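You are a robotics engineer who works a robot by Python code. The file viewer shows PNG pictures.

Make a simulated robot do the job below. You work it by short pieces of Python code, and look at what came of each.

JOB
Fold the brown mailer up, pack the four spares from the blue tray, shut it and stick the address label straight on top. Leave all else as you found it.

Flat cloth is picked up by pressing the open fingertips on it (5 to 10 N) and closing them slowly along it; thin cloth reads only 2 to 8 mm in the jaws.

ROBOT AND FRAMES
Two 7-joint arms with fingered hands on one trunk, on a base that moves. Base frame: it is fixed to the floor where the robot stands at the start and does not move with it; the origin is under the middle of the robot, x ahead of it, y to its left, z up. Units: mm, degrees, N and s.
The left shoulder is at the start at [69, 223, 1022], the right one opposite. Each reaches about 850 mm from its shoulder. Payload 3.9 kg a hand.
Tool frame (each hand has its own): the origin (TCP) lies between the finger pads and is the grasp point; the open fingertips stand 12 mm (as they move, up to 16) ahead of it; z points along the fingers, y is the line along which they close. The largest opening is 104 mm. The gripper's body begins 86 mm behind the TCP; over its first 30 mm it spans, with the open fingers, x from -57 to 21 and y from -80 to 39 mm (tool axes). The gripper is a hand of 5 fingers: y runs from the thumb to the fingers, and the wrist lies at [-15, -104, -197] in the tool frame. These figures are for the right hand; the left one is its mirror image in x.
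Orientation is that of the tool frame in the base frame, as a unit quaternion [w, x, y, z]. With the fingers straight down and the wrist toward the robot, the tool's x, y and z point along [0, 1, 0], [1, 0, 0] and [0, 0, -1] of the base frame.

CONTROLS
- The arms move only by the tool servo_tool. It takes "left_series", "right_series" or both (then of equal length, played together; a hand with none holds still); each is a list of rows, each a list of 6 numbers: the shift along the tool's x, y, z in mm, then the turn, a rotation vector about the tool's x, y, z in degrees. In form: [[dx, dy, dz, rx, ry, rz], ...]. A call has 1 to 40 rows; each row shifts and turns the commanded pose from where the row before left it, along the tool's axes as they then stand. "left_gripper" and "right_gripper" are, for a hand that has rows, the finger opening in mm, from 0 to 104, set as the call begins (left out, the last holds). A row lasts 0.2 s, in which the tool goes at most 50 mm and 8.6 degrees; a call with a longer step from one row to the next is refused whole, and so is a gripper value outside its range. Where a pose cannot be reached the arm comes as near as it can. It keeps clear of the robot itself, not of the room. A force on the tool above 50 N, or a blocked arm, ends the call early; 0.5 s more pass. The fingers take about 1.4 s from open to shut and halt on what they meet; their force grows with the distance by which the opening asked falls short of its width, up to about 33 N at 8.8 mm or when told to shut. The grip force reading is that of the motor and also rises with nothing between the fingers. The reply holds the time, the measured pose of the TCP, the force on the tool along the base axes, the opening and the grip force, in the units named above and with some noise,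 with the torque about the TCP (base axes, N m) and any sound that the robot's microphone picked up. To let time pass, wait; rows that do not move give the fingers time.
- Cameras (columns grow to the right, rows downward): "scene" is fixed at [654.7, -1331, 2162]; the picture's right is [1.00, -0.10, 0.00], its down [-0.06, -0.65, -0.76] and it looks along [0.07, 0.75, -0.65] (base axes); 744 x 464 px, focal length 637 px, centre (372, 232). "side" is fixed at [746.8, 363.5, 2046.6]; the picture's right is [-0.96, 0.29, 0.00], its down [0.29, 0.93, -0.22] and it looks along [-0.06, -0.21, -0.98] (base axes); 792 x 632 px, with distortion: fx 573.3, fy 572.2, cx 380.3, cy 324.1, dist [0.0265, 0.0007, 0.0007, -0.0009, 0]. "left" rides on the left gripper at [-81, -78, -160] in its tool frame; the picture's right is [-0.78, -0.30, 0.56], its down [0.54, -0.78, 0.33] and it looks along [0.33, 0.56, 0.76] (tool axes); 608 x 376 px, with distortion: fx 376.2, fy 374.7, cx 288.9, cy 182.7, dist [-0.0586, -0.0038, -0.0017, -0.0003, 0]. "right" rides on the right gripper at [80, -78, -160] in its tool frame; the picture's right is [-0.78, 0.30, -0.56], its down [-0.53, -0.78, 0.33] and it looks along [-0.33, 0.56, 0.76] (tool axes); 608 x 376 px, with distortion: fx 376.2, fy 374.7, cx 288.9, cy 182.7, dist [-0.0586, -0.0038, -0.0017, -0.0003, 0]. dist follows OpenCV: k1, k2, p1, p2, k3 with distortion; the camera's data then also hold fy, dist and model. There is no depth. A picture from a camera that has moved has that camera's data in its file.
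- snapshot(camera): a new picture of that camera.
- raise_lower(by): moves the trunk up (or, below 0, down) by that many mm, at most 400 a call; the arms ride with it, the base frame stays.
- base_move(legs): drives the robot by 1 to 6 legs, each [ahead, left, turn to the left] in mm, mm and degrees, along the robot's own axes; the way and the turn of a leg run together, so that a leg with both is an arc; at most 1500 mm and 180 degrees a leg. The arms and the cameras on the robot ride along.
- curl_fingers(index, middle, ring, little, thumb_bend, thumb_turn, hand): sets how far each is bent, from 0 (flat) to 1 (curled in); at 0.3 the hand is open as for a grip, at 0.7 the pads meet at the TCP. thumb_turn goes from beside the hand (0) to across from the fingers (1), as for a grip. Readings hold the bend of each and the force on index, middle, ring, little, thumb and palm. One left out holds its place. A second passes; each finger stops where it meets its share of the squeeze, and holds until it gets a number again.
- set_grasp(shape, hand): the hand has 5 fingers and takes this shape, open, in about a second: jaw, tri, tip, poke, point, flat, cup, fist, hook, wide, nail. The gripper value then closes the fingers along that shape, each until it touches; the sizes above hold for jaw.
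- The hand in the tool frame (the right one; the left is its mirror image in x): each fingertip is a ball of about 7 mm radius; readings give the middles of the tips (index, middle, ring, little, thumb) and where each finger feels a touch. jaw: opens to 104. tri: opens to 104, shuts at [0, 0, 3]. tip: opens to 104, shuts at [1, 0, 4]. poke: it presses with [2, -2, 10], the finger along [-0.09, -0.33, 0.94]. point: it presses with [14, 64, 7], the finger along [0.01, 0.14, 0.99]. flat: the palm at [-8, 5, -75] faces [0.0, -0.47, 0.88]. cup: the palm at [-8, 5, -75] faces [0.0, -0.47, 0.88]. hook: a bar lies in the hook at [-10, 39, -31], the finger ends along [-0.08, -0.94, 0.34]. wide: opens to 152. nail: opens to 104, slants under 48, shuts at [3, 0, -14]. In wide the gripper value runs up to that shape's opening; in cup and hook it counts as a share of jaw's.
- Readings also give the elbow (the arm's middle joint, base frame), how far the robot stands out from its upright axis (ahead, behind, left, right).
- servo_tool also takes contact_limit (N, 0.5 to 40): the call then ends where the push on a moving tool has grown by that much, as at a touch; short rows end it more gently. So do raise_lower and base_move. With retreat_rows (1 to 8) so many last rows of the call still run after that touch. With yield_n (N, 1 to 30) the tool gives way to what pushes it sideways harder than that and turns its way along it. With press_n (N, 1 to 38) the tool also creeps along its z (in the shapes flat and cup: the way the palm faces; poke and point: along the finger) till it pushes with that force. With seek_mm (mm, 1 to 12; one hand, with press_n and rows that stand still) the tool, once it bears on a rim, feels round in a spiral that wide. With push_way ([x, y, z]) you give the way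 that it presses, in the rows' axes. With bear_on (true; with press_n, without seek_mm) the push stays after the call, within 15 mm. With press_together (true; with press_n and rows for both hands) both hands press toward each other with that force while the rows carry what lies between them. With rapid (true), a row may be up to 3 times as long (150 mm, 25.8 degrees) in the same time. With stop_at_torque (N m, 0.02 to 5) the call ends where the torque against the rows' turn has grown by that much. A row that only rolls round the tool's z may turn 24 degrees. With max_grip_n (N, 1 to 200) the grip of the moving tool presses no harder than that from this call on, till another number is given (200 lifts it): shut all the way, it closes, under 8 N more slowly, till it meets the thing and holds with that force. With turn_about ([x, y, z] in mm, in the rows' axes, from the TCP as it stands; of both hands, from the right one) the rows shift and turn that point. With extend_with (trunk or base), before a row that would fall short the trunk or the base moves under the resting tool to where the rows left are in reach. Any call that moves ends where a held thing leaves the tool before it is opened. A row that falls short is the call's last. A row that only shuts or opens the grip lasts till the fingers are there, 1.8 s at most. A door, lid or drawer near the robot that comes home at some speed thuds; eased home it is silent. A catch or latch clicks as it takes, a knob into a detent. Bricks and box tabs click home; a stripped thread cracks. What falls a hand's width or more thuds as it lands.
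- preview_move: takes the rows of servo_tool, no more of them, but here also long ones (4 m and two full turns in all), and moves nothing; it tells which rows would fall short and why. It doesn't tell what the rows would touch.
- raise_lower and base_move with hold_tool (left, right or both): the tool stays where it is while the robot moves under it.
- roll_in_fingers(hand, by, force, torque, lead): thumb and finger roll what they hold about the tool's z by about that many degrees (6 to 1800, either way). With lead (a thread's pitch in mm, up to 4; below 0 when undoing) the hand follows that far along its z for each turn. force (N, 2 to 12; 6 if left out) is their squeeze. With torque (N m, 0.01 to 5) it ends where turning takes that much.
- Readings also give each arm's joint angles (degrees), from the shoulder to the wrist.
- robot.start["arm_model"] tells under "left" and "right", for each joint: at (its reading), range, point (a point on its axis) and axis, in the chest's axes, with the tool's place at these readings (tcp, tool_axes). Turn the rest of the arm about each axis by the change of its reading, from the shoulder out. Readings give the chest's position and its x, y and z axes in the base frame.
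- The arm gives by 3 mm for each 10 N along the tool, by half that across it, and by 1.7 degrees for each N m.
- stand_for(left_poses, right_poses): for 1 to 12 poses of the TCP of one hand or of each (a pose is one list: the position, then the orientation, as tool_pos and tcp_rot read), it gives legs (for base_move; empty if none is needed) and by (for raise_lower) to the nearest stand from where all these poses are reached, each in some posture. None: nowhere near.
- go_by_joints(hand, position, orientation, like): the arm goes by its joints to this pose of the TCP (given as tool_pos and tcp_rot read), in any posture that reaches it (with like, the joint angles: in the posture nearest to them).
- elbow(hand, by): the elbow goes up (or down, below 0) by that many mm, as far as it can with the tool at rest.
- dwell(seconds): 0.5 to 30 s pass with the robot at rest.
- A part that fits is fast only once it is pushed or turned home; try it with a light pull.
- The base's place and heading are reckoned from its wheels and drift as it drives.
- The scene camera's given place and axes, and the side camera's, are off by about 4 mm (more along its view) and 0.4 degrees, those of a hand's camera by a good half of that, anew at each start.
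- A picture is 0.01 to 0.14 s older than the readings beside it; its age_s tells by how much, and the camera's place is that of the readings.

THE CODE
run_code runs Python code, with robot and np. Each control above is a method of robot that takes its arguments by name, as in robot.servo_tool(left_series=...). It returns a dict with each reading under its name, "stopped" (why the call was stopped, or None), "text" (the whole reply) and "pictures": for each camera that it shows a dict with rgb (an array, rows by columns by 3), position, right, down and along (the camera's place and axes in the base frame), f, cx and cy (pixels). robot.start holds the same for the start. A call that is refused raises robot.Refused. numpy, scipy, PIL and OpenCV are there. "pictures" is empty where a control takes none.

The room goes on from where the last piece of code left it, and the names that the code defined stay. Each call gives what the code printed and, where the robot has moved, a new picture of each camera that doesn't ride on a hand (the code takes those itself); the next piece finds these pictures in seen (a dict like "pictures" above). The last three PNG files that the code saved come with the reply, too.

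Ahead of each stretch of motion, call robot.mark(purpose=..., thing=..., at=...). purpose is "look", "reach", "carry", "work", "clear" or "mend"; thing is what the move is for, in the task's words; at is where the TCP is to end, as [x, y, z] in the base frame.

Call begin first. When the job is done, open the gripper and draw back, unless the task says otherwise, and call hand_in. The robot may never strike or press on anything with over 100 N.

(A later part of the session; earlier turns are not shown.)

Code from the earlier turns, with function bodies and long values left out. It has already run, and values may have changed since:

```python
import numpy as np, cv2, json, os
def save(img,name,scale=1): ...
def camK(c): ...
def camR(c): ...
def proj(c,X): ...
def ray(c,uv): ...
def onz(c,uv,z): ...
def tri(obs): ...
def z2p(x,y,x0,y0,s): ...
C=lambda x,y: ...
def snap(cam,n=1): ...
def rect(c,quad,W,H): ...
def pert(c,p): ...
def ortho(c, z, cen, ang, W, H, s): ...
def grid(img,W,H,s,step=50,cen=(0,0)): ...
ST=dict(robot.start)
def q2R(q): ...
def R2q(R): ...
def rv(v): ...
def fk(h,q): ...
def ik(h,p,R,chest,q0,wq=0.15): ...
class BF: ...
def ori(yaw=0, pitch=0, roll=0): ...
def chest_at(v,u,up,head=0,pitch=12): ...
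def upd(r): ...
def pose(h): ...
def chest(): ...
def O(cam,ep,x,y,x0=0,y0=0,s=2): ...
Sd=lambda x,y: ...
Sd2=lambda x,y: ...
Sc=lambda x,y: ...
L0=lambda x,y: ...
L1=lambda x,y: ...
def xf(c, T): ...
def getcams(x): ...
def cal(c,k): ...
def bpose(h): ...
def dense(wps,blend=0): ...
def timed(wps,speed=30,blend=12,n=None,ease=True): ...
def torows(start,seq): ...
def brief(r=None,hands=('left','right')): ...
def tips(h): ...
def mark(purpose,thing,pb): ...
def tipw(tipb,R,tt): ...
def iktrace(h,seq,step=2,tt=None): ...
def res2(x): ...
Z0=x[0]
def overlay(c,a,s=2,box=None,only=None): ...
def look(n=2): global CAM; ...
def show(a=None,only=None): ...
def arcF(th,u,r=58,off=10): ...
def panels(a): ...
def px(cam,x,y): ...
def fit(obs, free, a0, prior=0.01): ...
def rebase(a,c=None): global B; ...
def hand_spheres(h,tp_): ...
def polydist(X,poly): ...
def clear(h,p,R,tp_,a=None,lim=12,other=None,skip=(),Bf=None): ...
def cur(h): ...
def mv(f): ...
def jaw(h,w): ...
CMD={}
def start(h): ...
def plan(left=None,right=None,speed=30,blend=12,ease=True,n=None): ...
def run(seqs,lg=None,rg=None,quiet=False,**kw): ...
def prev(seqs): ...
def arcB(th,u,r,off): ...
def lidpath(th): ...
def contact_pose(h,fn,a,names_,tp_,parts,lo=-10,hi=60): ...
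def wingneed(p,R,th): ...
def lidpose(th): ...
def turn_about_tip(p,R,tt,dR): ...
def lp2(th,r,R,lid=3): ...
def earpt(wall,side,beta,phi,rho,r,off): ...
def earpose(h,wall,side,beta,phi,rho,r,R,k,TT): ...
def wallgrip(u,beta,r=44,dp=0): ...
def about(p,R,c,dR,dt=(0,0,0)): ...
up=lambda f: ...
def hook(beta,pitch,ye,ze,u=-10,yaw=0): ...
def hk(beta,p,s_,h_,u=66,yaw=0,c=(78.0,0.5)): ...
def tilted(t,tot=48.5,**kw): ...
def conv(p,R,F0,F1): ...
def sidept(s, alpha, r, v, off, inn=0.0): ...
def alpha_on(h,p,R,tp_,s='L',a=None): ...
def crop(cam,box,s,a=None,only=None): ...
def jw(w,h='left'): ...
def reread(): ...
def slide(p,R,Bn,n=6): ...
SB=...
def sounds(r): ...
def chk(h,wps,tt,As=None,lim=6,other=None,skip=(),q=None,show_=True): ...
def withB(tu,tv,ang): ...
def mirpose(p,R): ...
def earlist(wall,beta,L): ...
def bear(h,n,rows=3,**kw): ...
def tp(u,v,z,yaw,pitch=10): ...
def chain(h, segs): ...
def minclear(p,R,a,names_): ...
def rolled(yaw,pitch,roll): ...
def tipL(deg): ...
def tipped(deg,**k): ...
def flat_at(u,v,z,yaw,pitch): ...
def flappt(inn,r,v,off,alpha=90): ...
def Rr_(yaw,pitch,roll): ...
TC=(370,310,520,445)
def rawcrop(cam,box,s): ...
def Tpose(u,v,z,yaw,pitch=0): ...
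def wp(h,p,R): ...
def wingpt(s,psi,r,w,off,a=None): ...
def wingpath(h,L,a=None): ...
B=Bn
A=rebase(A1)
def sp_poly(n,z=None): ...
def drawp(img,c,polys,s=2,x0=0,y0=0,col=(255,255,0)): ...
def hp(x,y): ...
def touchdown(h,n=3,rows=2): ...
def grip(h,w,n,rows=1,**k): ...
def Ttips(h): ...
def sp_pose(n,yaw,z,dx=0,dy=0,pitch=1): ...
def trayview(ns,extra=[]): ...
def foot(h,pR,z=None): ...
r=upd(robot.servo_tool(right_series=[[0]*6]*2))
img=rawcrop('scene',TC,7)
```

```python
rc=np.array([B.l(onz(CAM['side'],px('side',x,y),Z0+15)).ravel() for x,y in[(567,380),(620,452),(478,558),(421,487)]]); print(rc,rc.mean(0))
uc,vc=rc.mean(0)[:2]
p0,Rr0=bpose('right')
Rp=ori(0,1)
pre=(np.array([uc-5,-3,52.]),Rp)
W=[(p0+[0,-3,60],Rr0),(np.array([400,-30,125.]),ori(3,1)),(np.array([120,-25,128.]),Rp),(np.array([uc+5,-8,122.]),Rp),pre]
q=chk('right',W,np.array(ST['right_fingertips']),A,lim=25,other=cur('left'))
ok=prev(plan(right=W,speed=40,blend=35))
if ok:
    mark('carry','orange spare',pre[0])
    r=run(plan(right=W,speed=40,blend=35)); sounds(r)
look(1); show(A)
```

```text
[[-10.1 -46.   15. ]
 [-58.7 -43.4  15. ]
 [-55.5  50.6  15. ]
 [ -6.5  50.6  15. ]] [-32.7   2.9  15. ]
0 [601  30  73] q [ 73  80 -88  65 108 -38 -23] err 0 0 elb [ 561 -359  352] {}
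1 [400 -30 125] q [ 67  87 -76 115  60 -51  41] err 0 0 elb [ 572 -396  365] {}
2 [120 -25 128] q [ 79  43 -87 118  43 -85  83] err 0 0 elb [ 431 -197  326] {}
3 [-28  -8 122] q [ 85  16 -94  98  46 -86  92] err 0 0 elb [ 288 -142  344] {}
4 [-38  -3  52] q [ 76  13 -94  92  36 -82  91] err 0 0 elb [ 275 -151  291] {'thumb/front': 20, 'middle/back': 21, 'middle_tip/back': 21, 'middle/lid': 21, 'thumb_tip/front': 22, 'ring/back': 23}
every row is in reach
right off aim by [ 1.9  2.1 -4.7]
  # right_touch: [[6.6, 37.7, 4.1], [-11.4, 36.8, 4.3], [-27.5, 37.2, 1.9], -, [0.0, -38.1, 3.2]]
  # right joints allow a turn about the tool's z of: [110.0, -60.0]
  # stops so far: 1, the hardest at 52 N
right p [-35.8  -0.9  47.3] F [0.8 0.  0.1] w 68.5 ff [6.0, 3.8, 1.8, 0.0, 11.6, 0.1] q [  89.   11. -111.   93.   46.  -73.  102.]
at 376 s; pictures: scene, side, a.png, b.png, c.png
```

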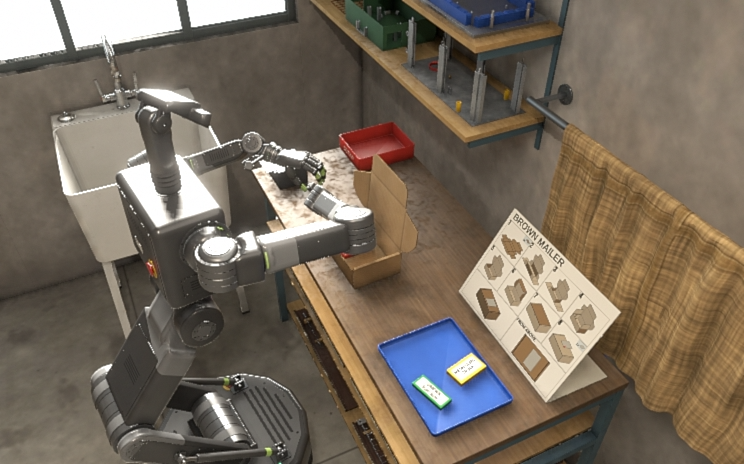

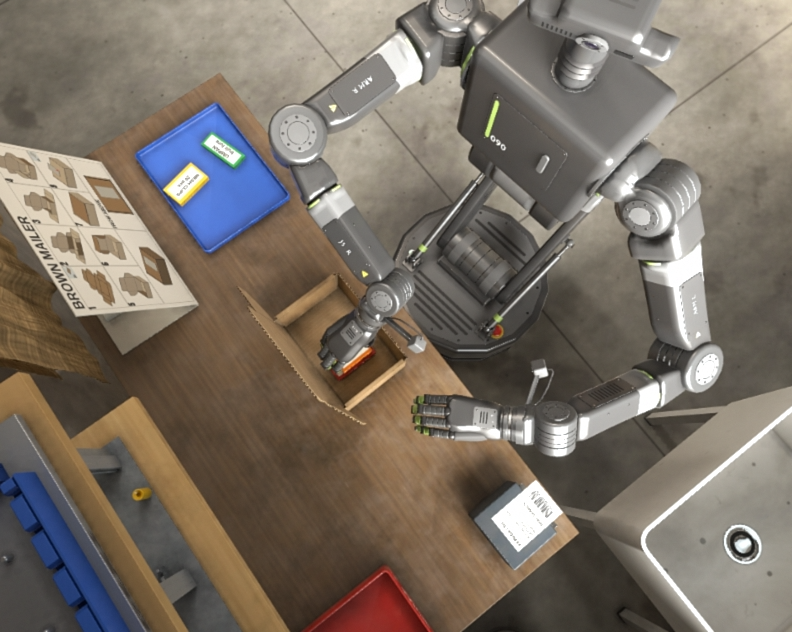

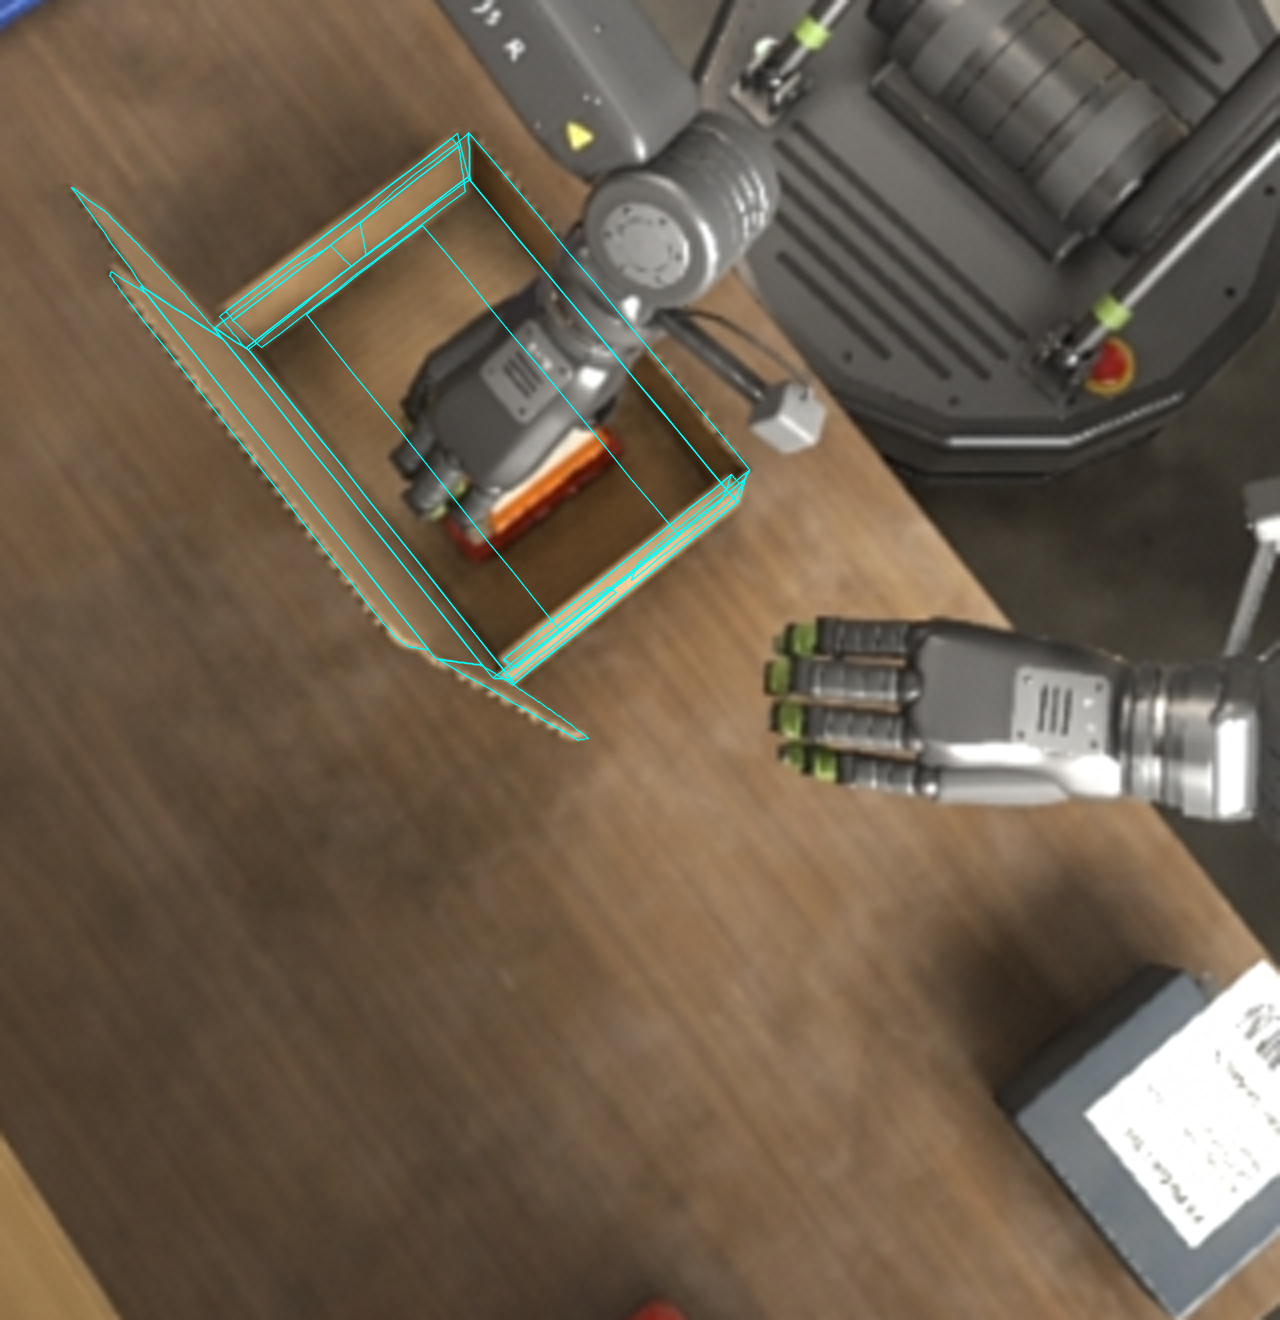

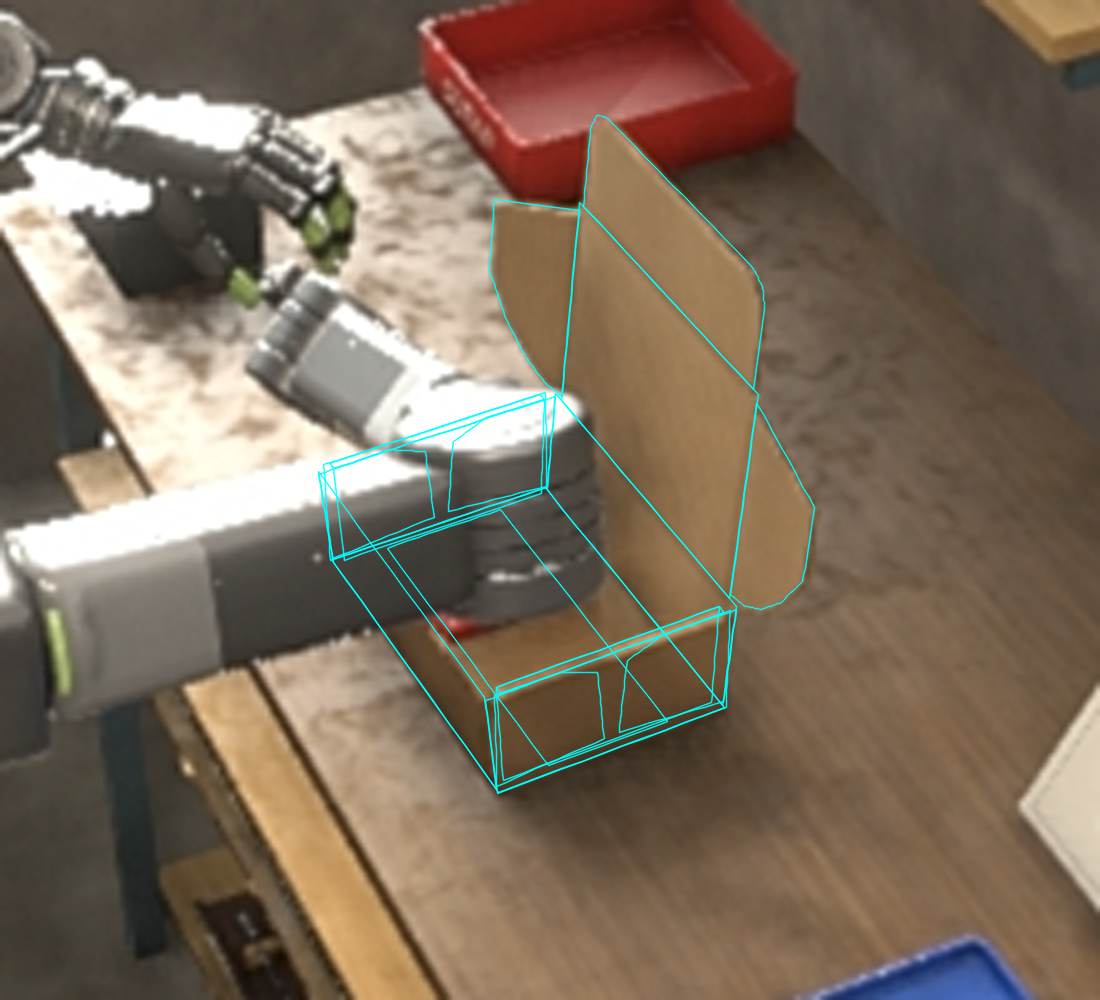

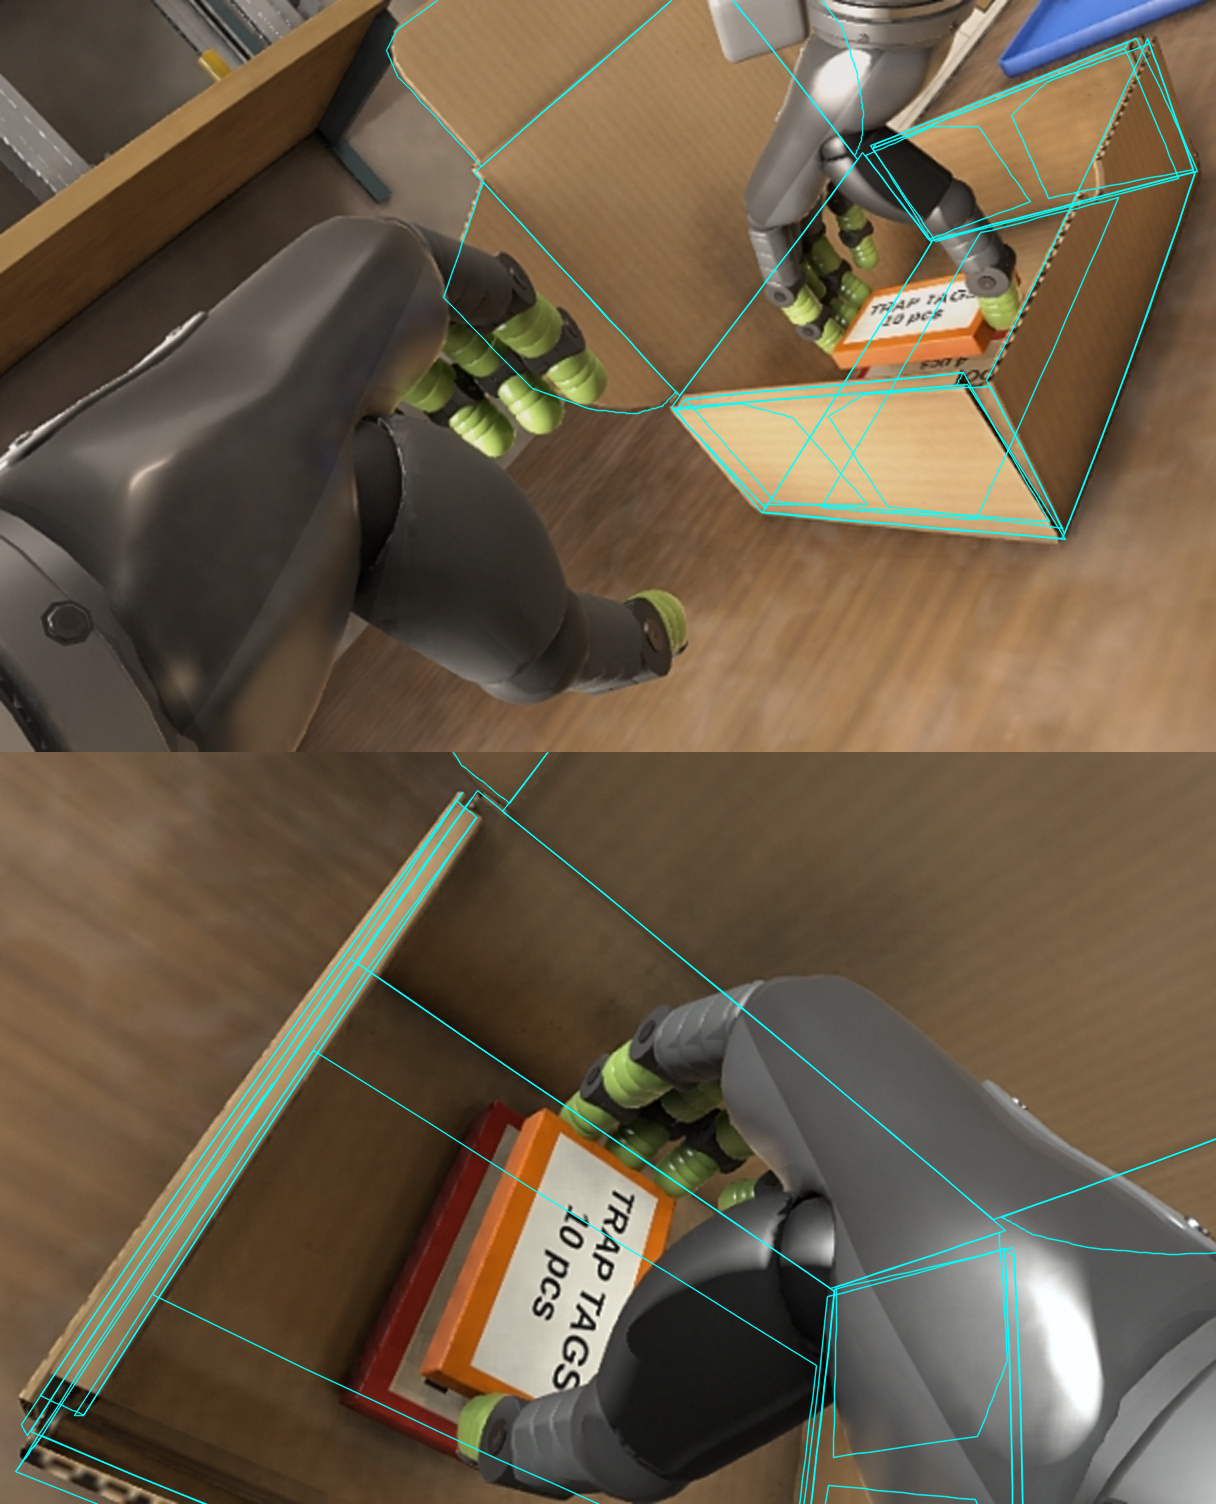

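```python
CMD.pop('right',None)
p=np.array([-37.5,0,26.]); mark('carry','orange spare',p)
r=run(plan(right=[(p,Rp)],n=4),contact_limit=2.5)
mark('clear','orange spare',p)
r=grip('right',83,200); brief(r,['right']); sounds(r)
pre=sp_pose('yellow',-77,62,dx=4); g=sp_pose('yellow',-77,12,dx=4)
p0=bpose('right')[0]
W=[(p0+[0,-3,45],Rp),(np.array([-10,-15,122.]),Rp),(np.array([200,-35,130.]),ori(-25,1)),(pre[0]+[-90,-15,55],ori(-66,1)),pre]
q=chk('right',W+[g],jw(73,'right'),A,lim=25,other=cur('left'))
ok=prev(plan(right=W+[g],speed=42,blend=30))
look(1); show(A)
```

```text
right off aim by [-3.6  1.8  2.5]
  # right_touch: [[7.3, 36.4, 3.6], [-11.3, 36.9, 4.2], [-26.8, 36.5, 0.8], -, [0.0, -38.0, 3.3]]
  # right joints allow a turn about the tool's z of: [100.0, -60.0]
  # stops so far: 1, the hardest at 52 N
right p [-41.1   1.8  28.5] F [ 0.3  0.1 -0.7] w 68.5 ff [5.9, 3.8, 1.8, 0.0, 11.6, 0.0] q [  86.   10. -112.   90.   44.  -71.  103.]
  # left_mean force: [-0.04, 0.17, -0.15]
  # right_mean force: [0.24, -0.04, -0.11]
  # right joints allow a turn about the tool's z of: [100.0, -60.0]
  # stops so far: 1, the hardest at 52 N
right p [-41.    1.9  29. ] F [-0.2  0.2  0. ] w 82.0 ff [0.1, 0.0, 0.1, 0.0, 0.1, 0.0] q [  86.   10. -112.   90.   44.  -71.  103.]
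0 [-41  -1  74] q [ 83  13 -99  93  42 -80  94] err 0 0 elb [ 270 -142  328] {'middle/lid': 19, 'middle_tip/lid': 20, 'middle/back': 22, 'middle_tip/back': 22, 'ring_tip/lid': 24, 'ring/lid': 24}
1 [-10 -15 122] q [ 88  20 -98 103  47 -84  95] err 0 0 elb [ 304 -143  359] {}
2 [200 -35 130] q [  91   49 -100  122   47  -92  106] err 0 0 elb [ 458 -215  372] {}
3 [428  34 117] q [ 86  62 -95  95  50 -92 107] err 0 0 elb [ 508 -268  361] {}
4 [518  49  62] q [ 76  61 -89  75  48 -86 107] err 0 0 elb [ 503 -266  331] {}
5 [518  49  12] q [ 67  58 -84  71  44 -82 108] err 0 0 elb [ 493 -263  301] {'index_tip/tray': -8, 'middle_tip/tray': -8, 'thumb_tip/tray': -8, 'ring_tip/tray': -6, 'middle_tip/table': 3, 'thumb_tip/table': 3}
every row is in reach
at 379 s; pictures: scene, side, a.png, b.png, c.png
```

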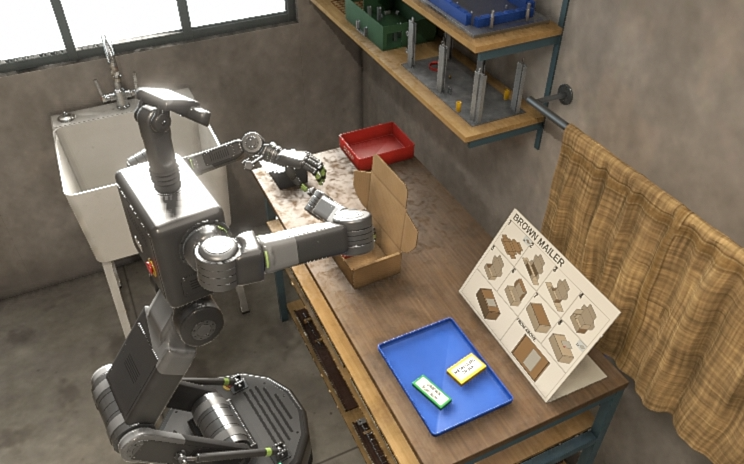

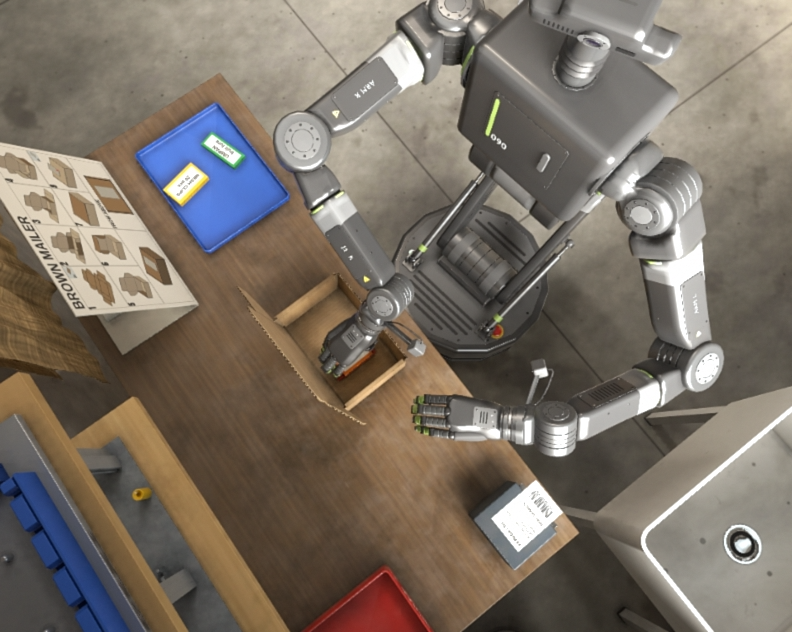

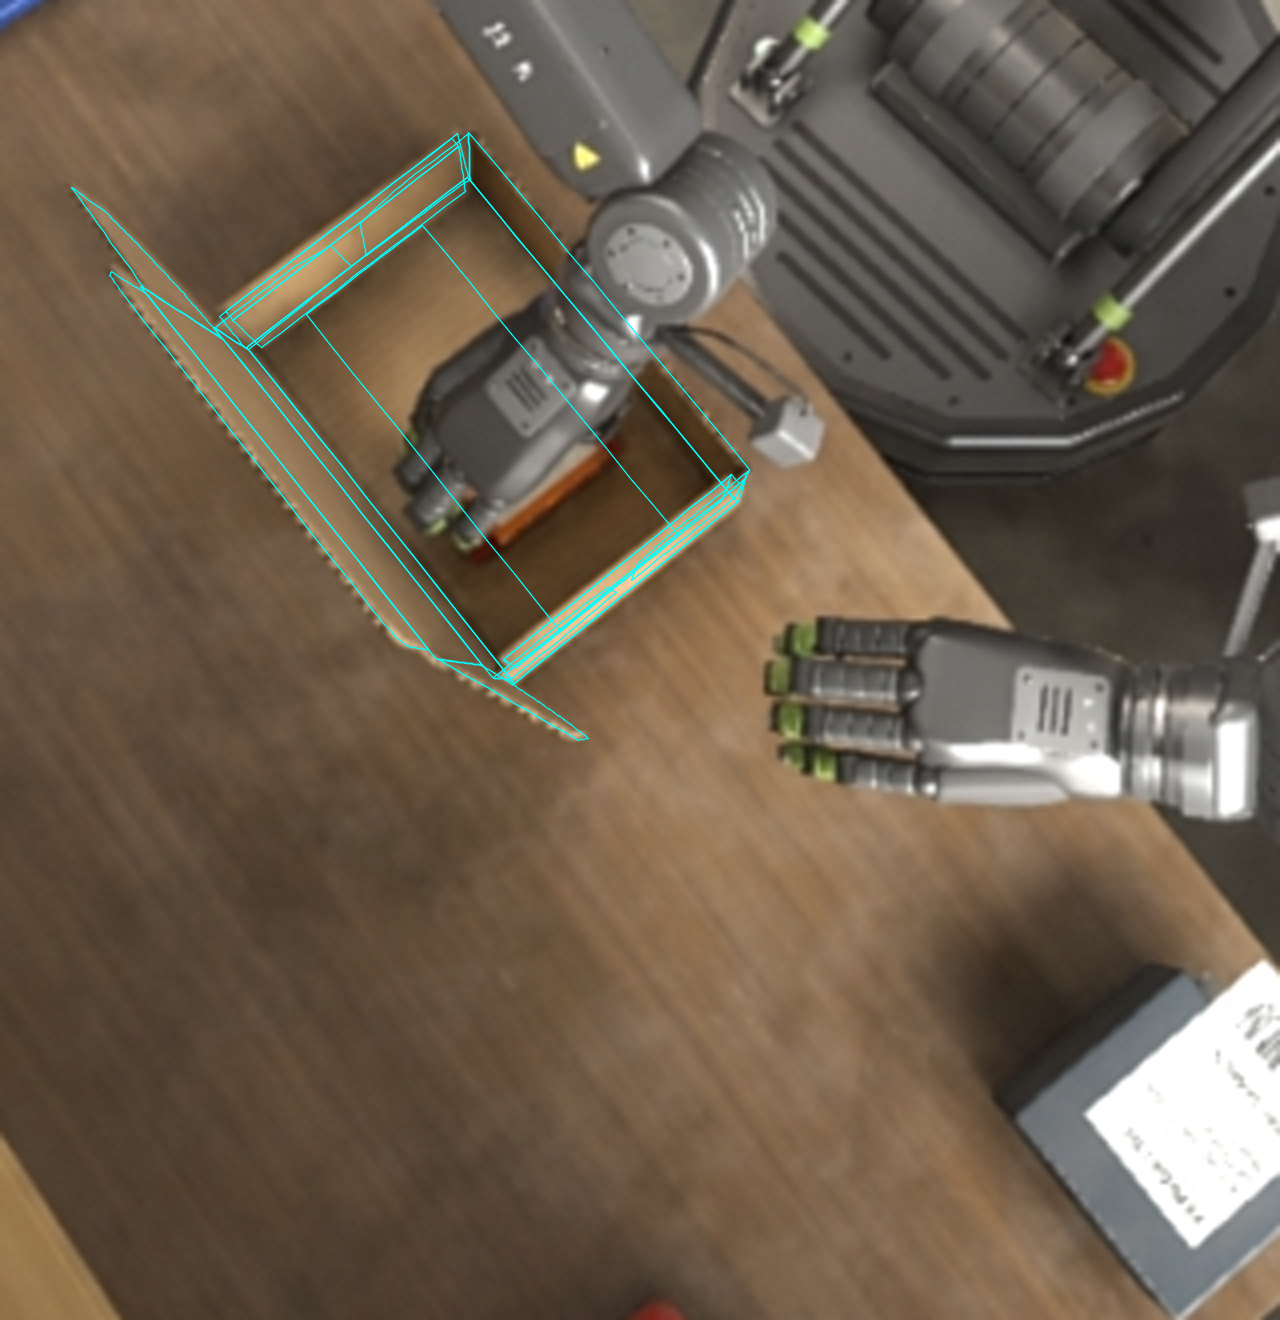

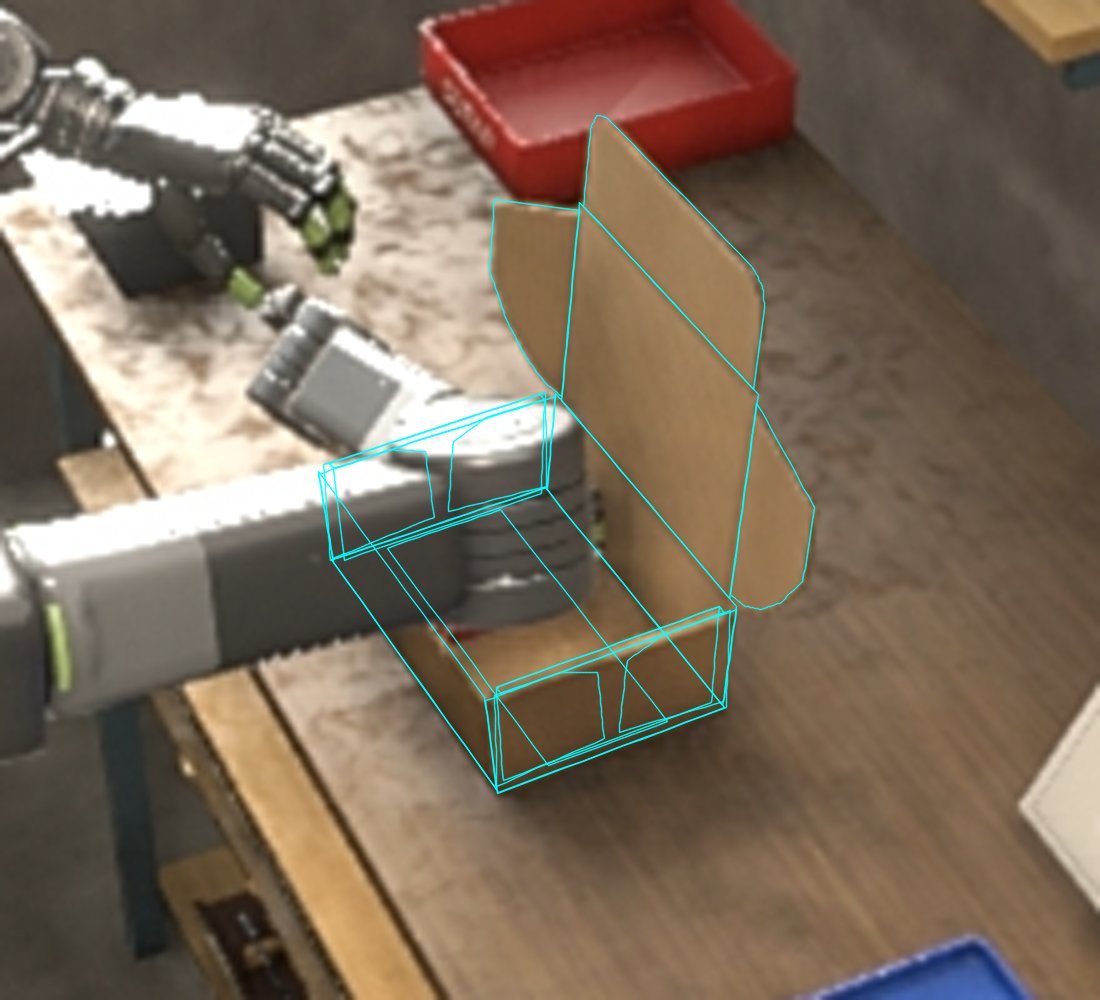

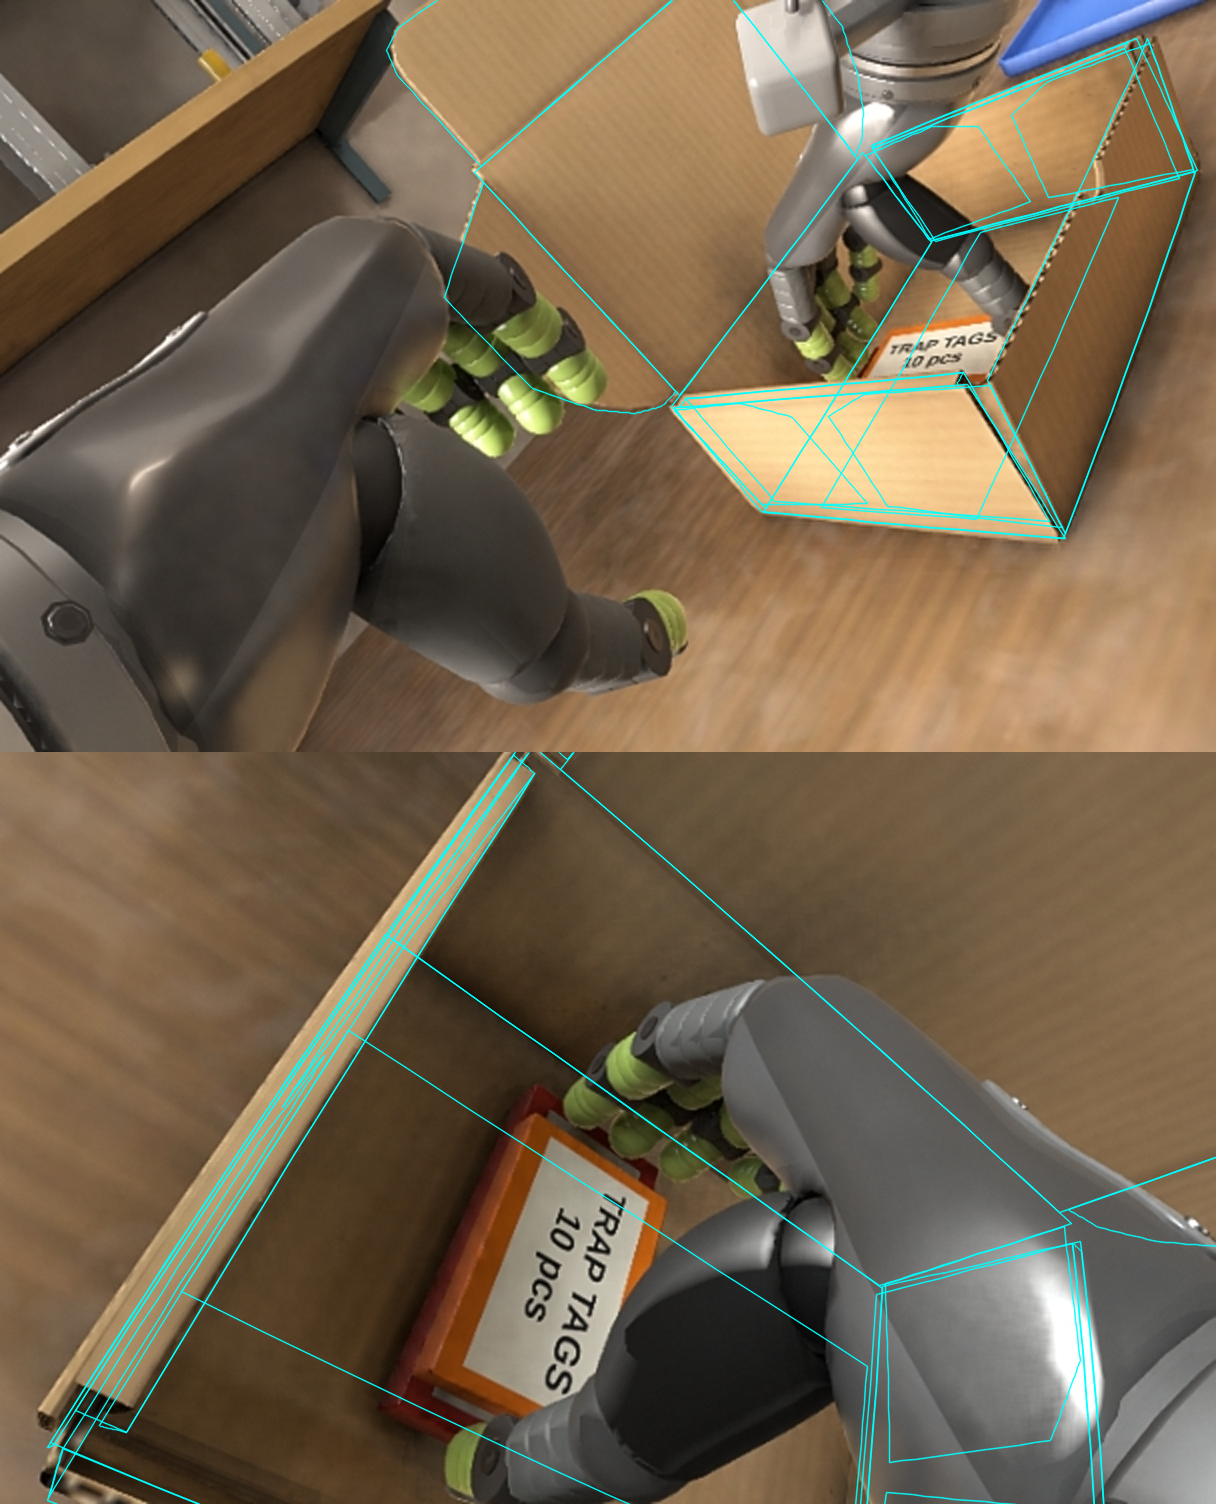

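```python
pre=sp_pose('yellow',-77,45,dx=4)
W=[(p0+[0,-3,45],Rp),(np.array([-10,-15,122.]),Rp),(np.array([200,-35,130.]),ori(-25,1)),(pre[0]+[-70,-12,60],ori(-68,1)),pre]
mark('reach','yellow spare',g[0])
r=run(plan(right=W,speed=42,blend=30))
look(1); trayview(['yellow','green'],foot('right',g,12))
```

```text
right off aim by [-0.1 -5.1 -5.7]
  # right joints allow a turn about the tool's z of: [60.0, -70.0]
  # stops so far: 1, the hardest at 52 N
right p [517.7  44.1  39.3] F [-0.1  0.4 -1.3] w 81.9 ff [0.0, 0.1, 0.0, 0.0, 0.0, 0.0] q [  90.   59. -116.   76.   58.  -76.  115.]
at 384 s; pictures: scene, side, c.png
```

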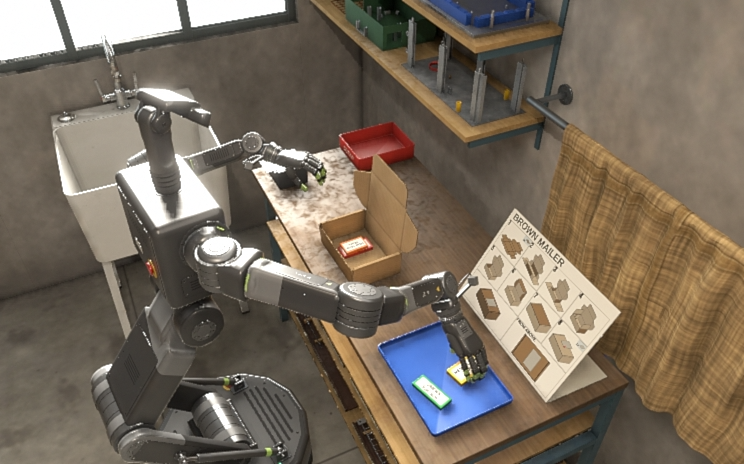

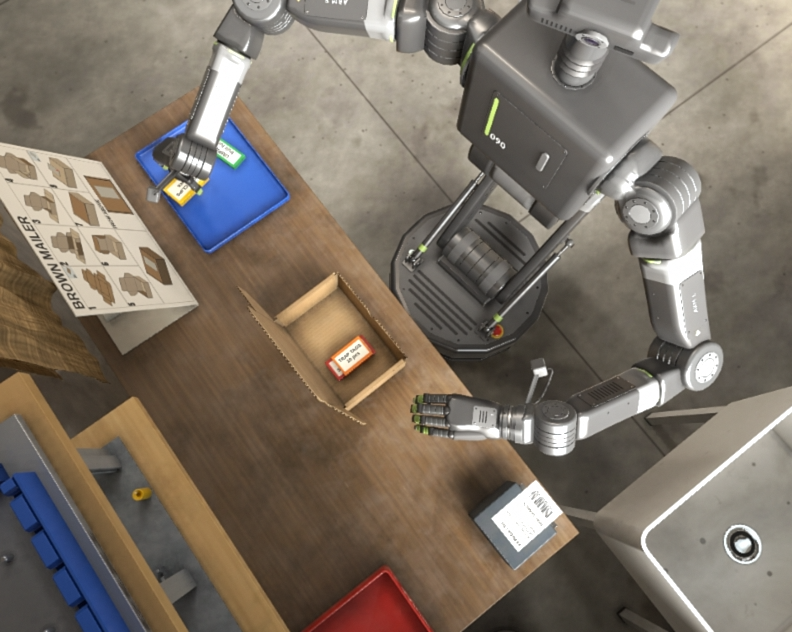

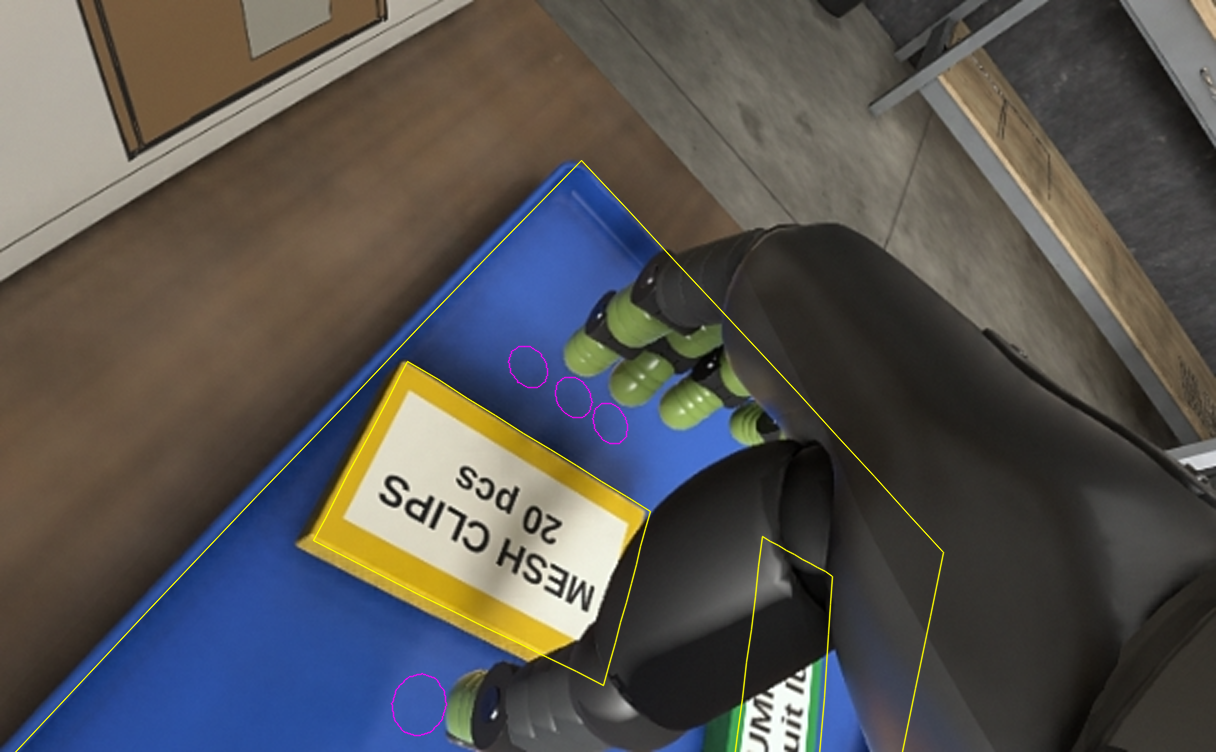

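```python
g=sp_pose('yellow',-77,13.5,dx=3)
r=run(plan(right=[g],n=4),rg=70,quiet=True)
r=touchdown('right',2.5,3); brief(r,['right']); print(Ttips('right'))
if Ttips('right')[[0,1,4],2].max()<10.5:
    r=grip('right',0,12,rows=5); brief(r,['right']); print(Ttips('right'))
look(1); trayview(['yellow','green'])
for u in (40,44,48):
    print(u,clear('right',np.array([u,0,14.]),ori(0,1),jw(68,'right'),A,lim=14,skip=('base','table')))
```

```text
# left_mean force: [0.05, -0.01, 0.21]
  # right_mean force: [0.3, 0.36, -0.06]
  # right joints allow a turn about the tool's z of: [50.0, -70.0]
  # stops so far: 1, the hardest at 52 N
right p [519.2  47.6  12.3] F [ 0.7 -0.5 -0.6] w 68.8 ff [0.0, 0.1, 0.0, 0.0, 0.0, 0.0] q [  86.   56. -115.   71.   58.  -73.  115.]
[[1151.7  244.     9.6]
 [1155.3  226.8    9.6]
 [1158.6  211.4   13. ]
 [1162.6  197.5   24.9]
 [1069.4  218.4    8.4]]
  # left_mean force: [-0.11, 0.22, -0.02]
  # right_mean force: [0.24, 0.12, 0.2]
  # right_touch: [[5.5, 26.3, 4.4], [-11.1, 26.4, 4.4], [-27.7, 24.9, -0.1], -, [0.7, -30.1, 3.2]]
  # right joints allow a turn about the tool's z of: [50.0, -70.0]
  # stops so far: 1, the hardest at 52 N
right p [519.5  47.7  12.6] F [-0.4  0.3  0.6] w 49.7 ff [6.4, 3.2, 2.1, 0.0, 12.6, 0.1] q [  86.   56. -115.   71.   58.  -73.  115.]
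[[1140.6  241.1    8.9]
 [1145.4  225.8    8.6]
 [1148.6  208.8   13.4]
 [1162.6  195.9   26.2]
 [1078.9  222.7    9.6]]
40 {'little/spineR': 14, 'little/inR': 14}
44 {'little/spineR': 10, 'little/inR': 10, 'little_tip/inR': 13, 'little/backR': 14}
48 {'little/spineR': 6, 'little/inR': 6, 'little_tip/inR': 9, 'little/backR': 10, 'little_tip/backR': 12, 'little/sideR': 12}
at 388 s; pictures: scene, side, c.png
```

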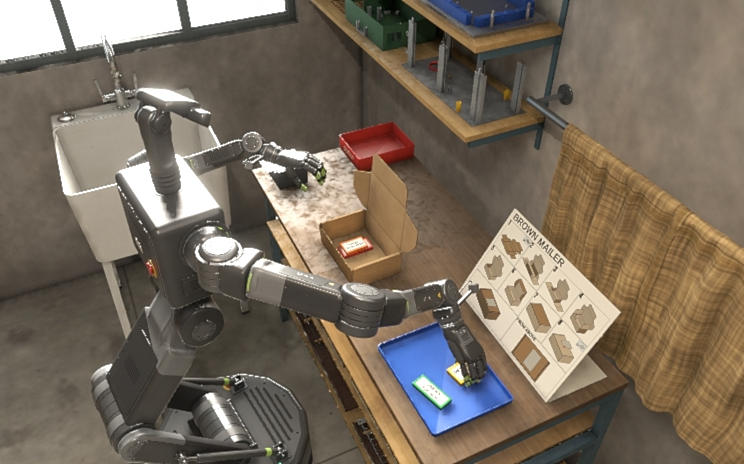

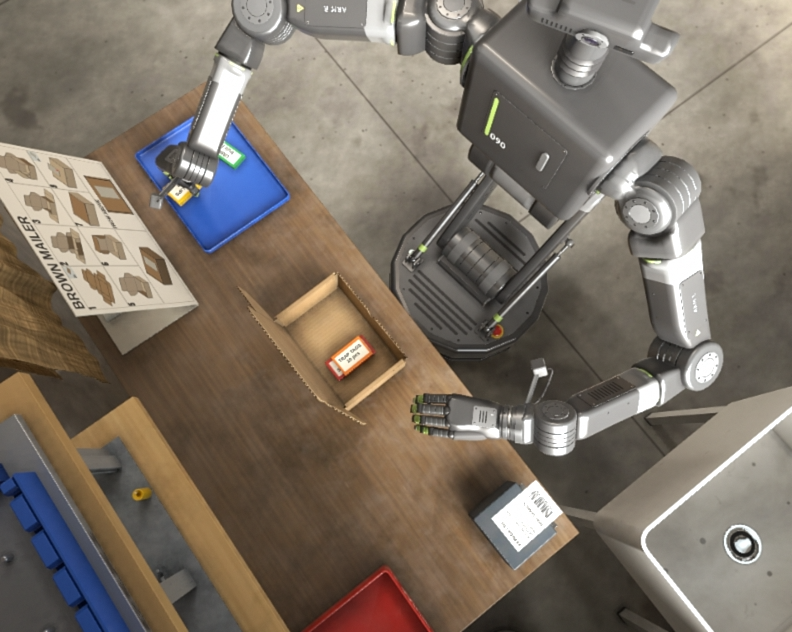

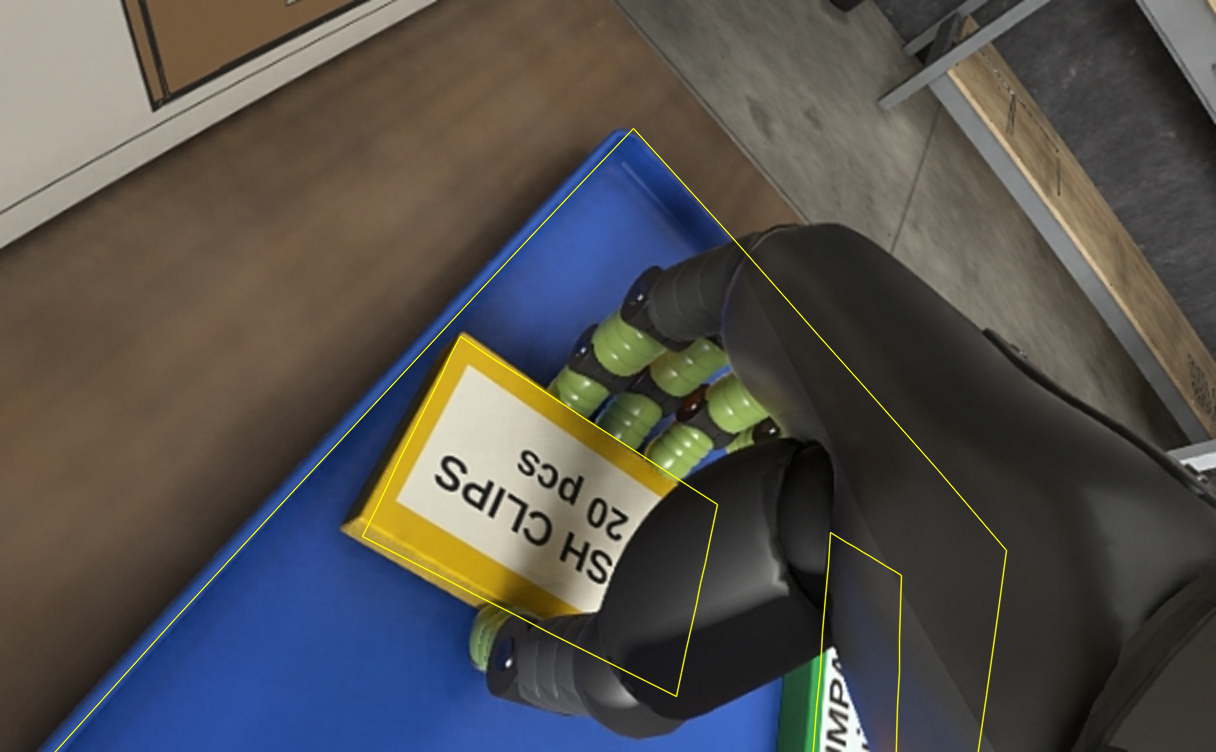

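```python
p0,Rr0=bpose('right')
pre=(np.array([43,-2,36.]),Rp)
W=[(p0+[-3,-5,55],Rr0),(np.array([400,-5,120.]),ori(-55,1)),(np.array([190,-25,130.]),ori(-12,1)),(np.array([50,-8,125.]),Rp),(np.array([42,-3,80.]),Rp),pre]
q=chk('right',W,np.array(ST['right_fingertips']),A,lim=25,other=cur('left'))
ok=prev(plan(right=W,speed=40,blend=28))
if ok:
    mark('carry','yellow spare',[44,0,14])
    r=run(plan(right=W,speed=40,blend=28)); sounds(r)
look(1); show(A)
```

```text
0 [516  43  68] q [ 81  62 -96  78  52 -85 110] err 0 0 elb [ 511 -266  345] {}
1 [400  -5 120] q [ 84  68 -92 109  47 -92 105] err 0 0 elb [ 530 -293  357] {}
2 [190 -25 130] q [ 85  51 -93 122  44 -86  92] err 0 0 elb [ 471 -222  352] {}
3 [ 50  -8 125] q [ 86  29 -95 109  45 -83  90] err 0 0 elb [ 364 -158  350] {}
4 [42 -3 80] q [ 79  28 -94 105  39 -81  89] err 0 0 elb [ 354 -160  314] {'little_tip/spineR': 21, 'little_tip/inR': 21}
5 [43 -2 36] q [ 71  27 -91 101  32 -80  88] err 0 0 elb [ 352 -171  272] {'little/spineR': 12, 'little/inR': 12, 'little_tip/inR': 14, 'little/backR': 16, 'little_tip/spineR': 16, 'little_tip/backR': 17}
every row is in reach
  # right_touch: [[5.7, 26.0, 4.0], [-11.2, 26.8, 2.9], [-27.6, 26.3, -0.6], -, [0.3, -28.9, 3.0]]
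  # right joints allow a turn about the tool's z of: [110.0, -60.0]
  # stops so far: 1, the hardest at 52 N
right p [42.8 -2.1 34.8] F [ 0.4 -0.1 -0.9] w 48.8 ff [5.7, 2.9, 2.3, 0.1, 11.0, 0.0] q [  87.   24. -112.  102.   40.  -70.  101.]
at 393 s; pictures: scene, side, a.png, b.png, c.png
```

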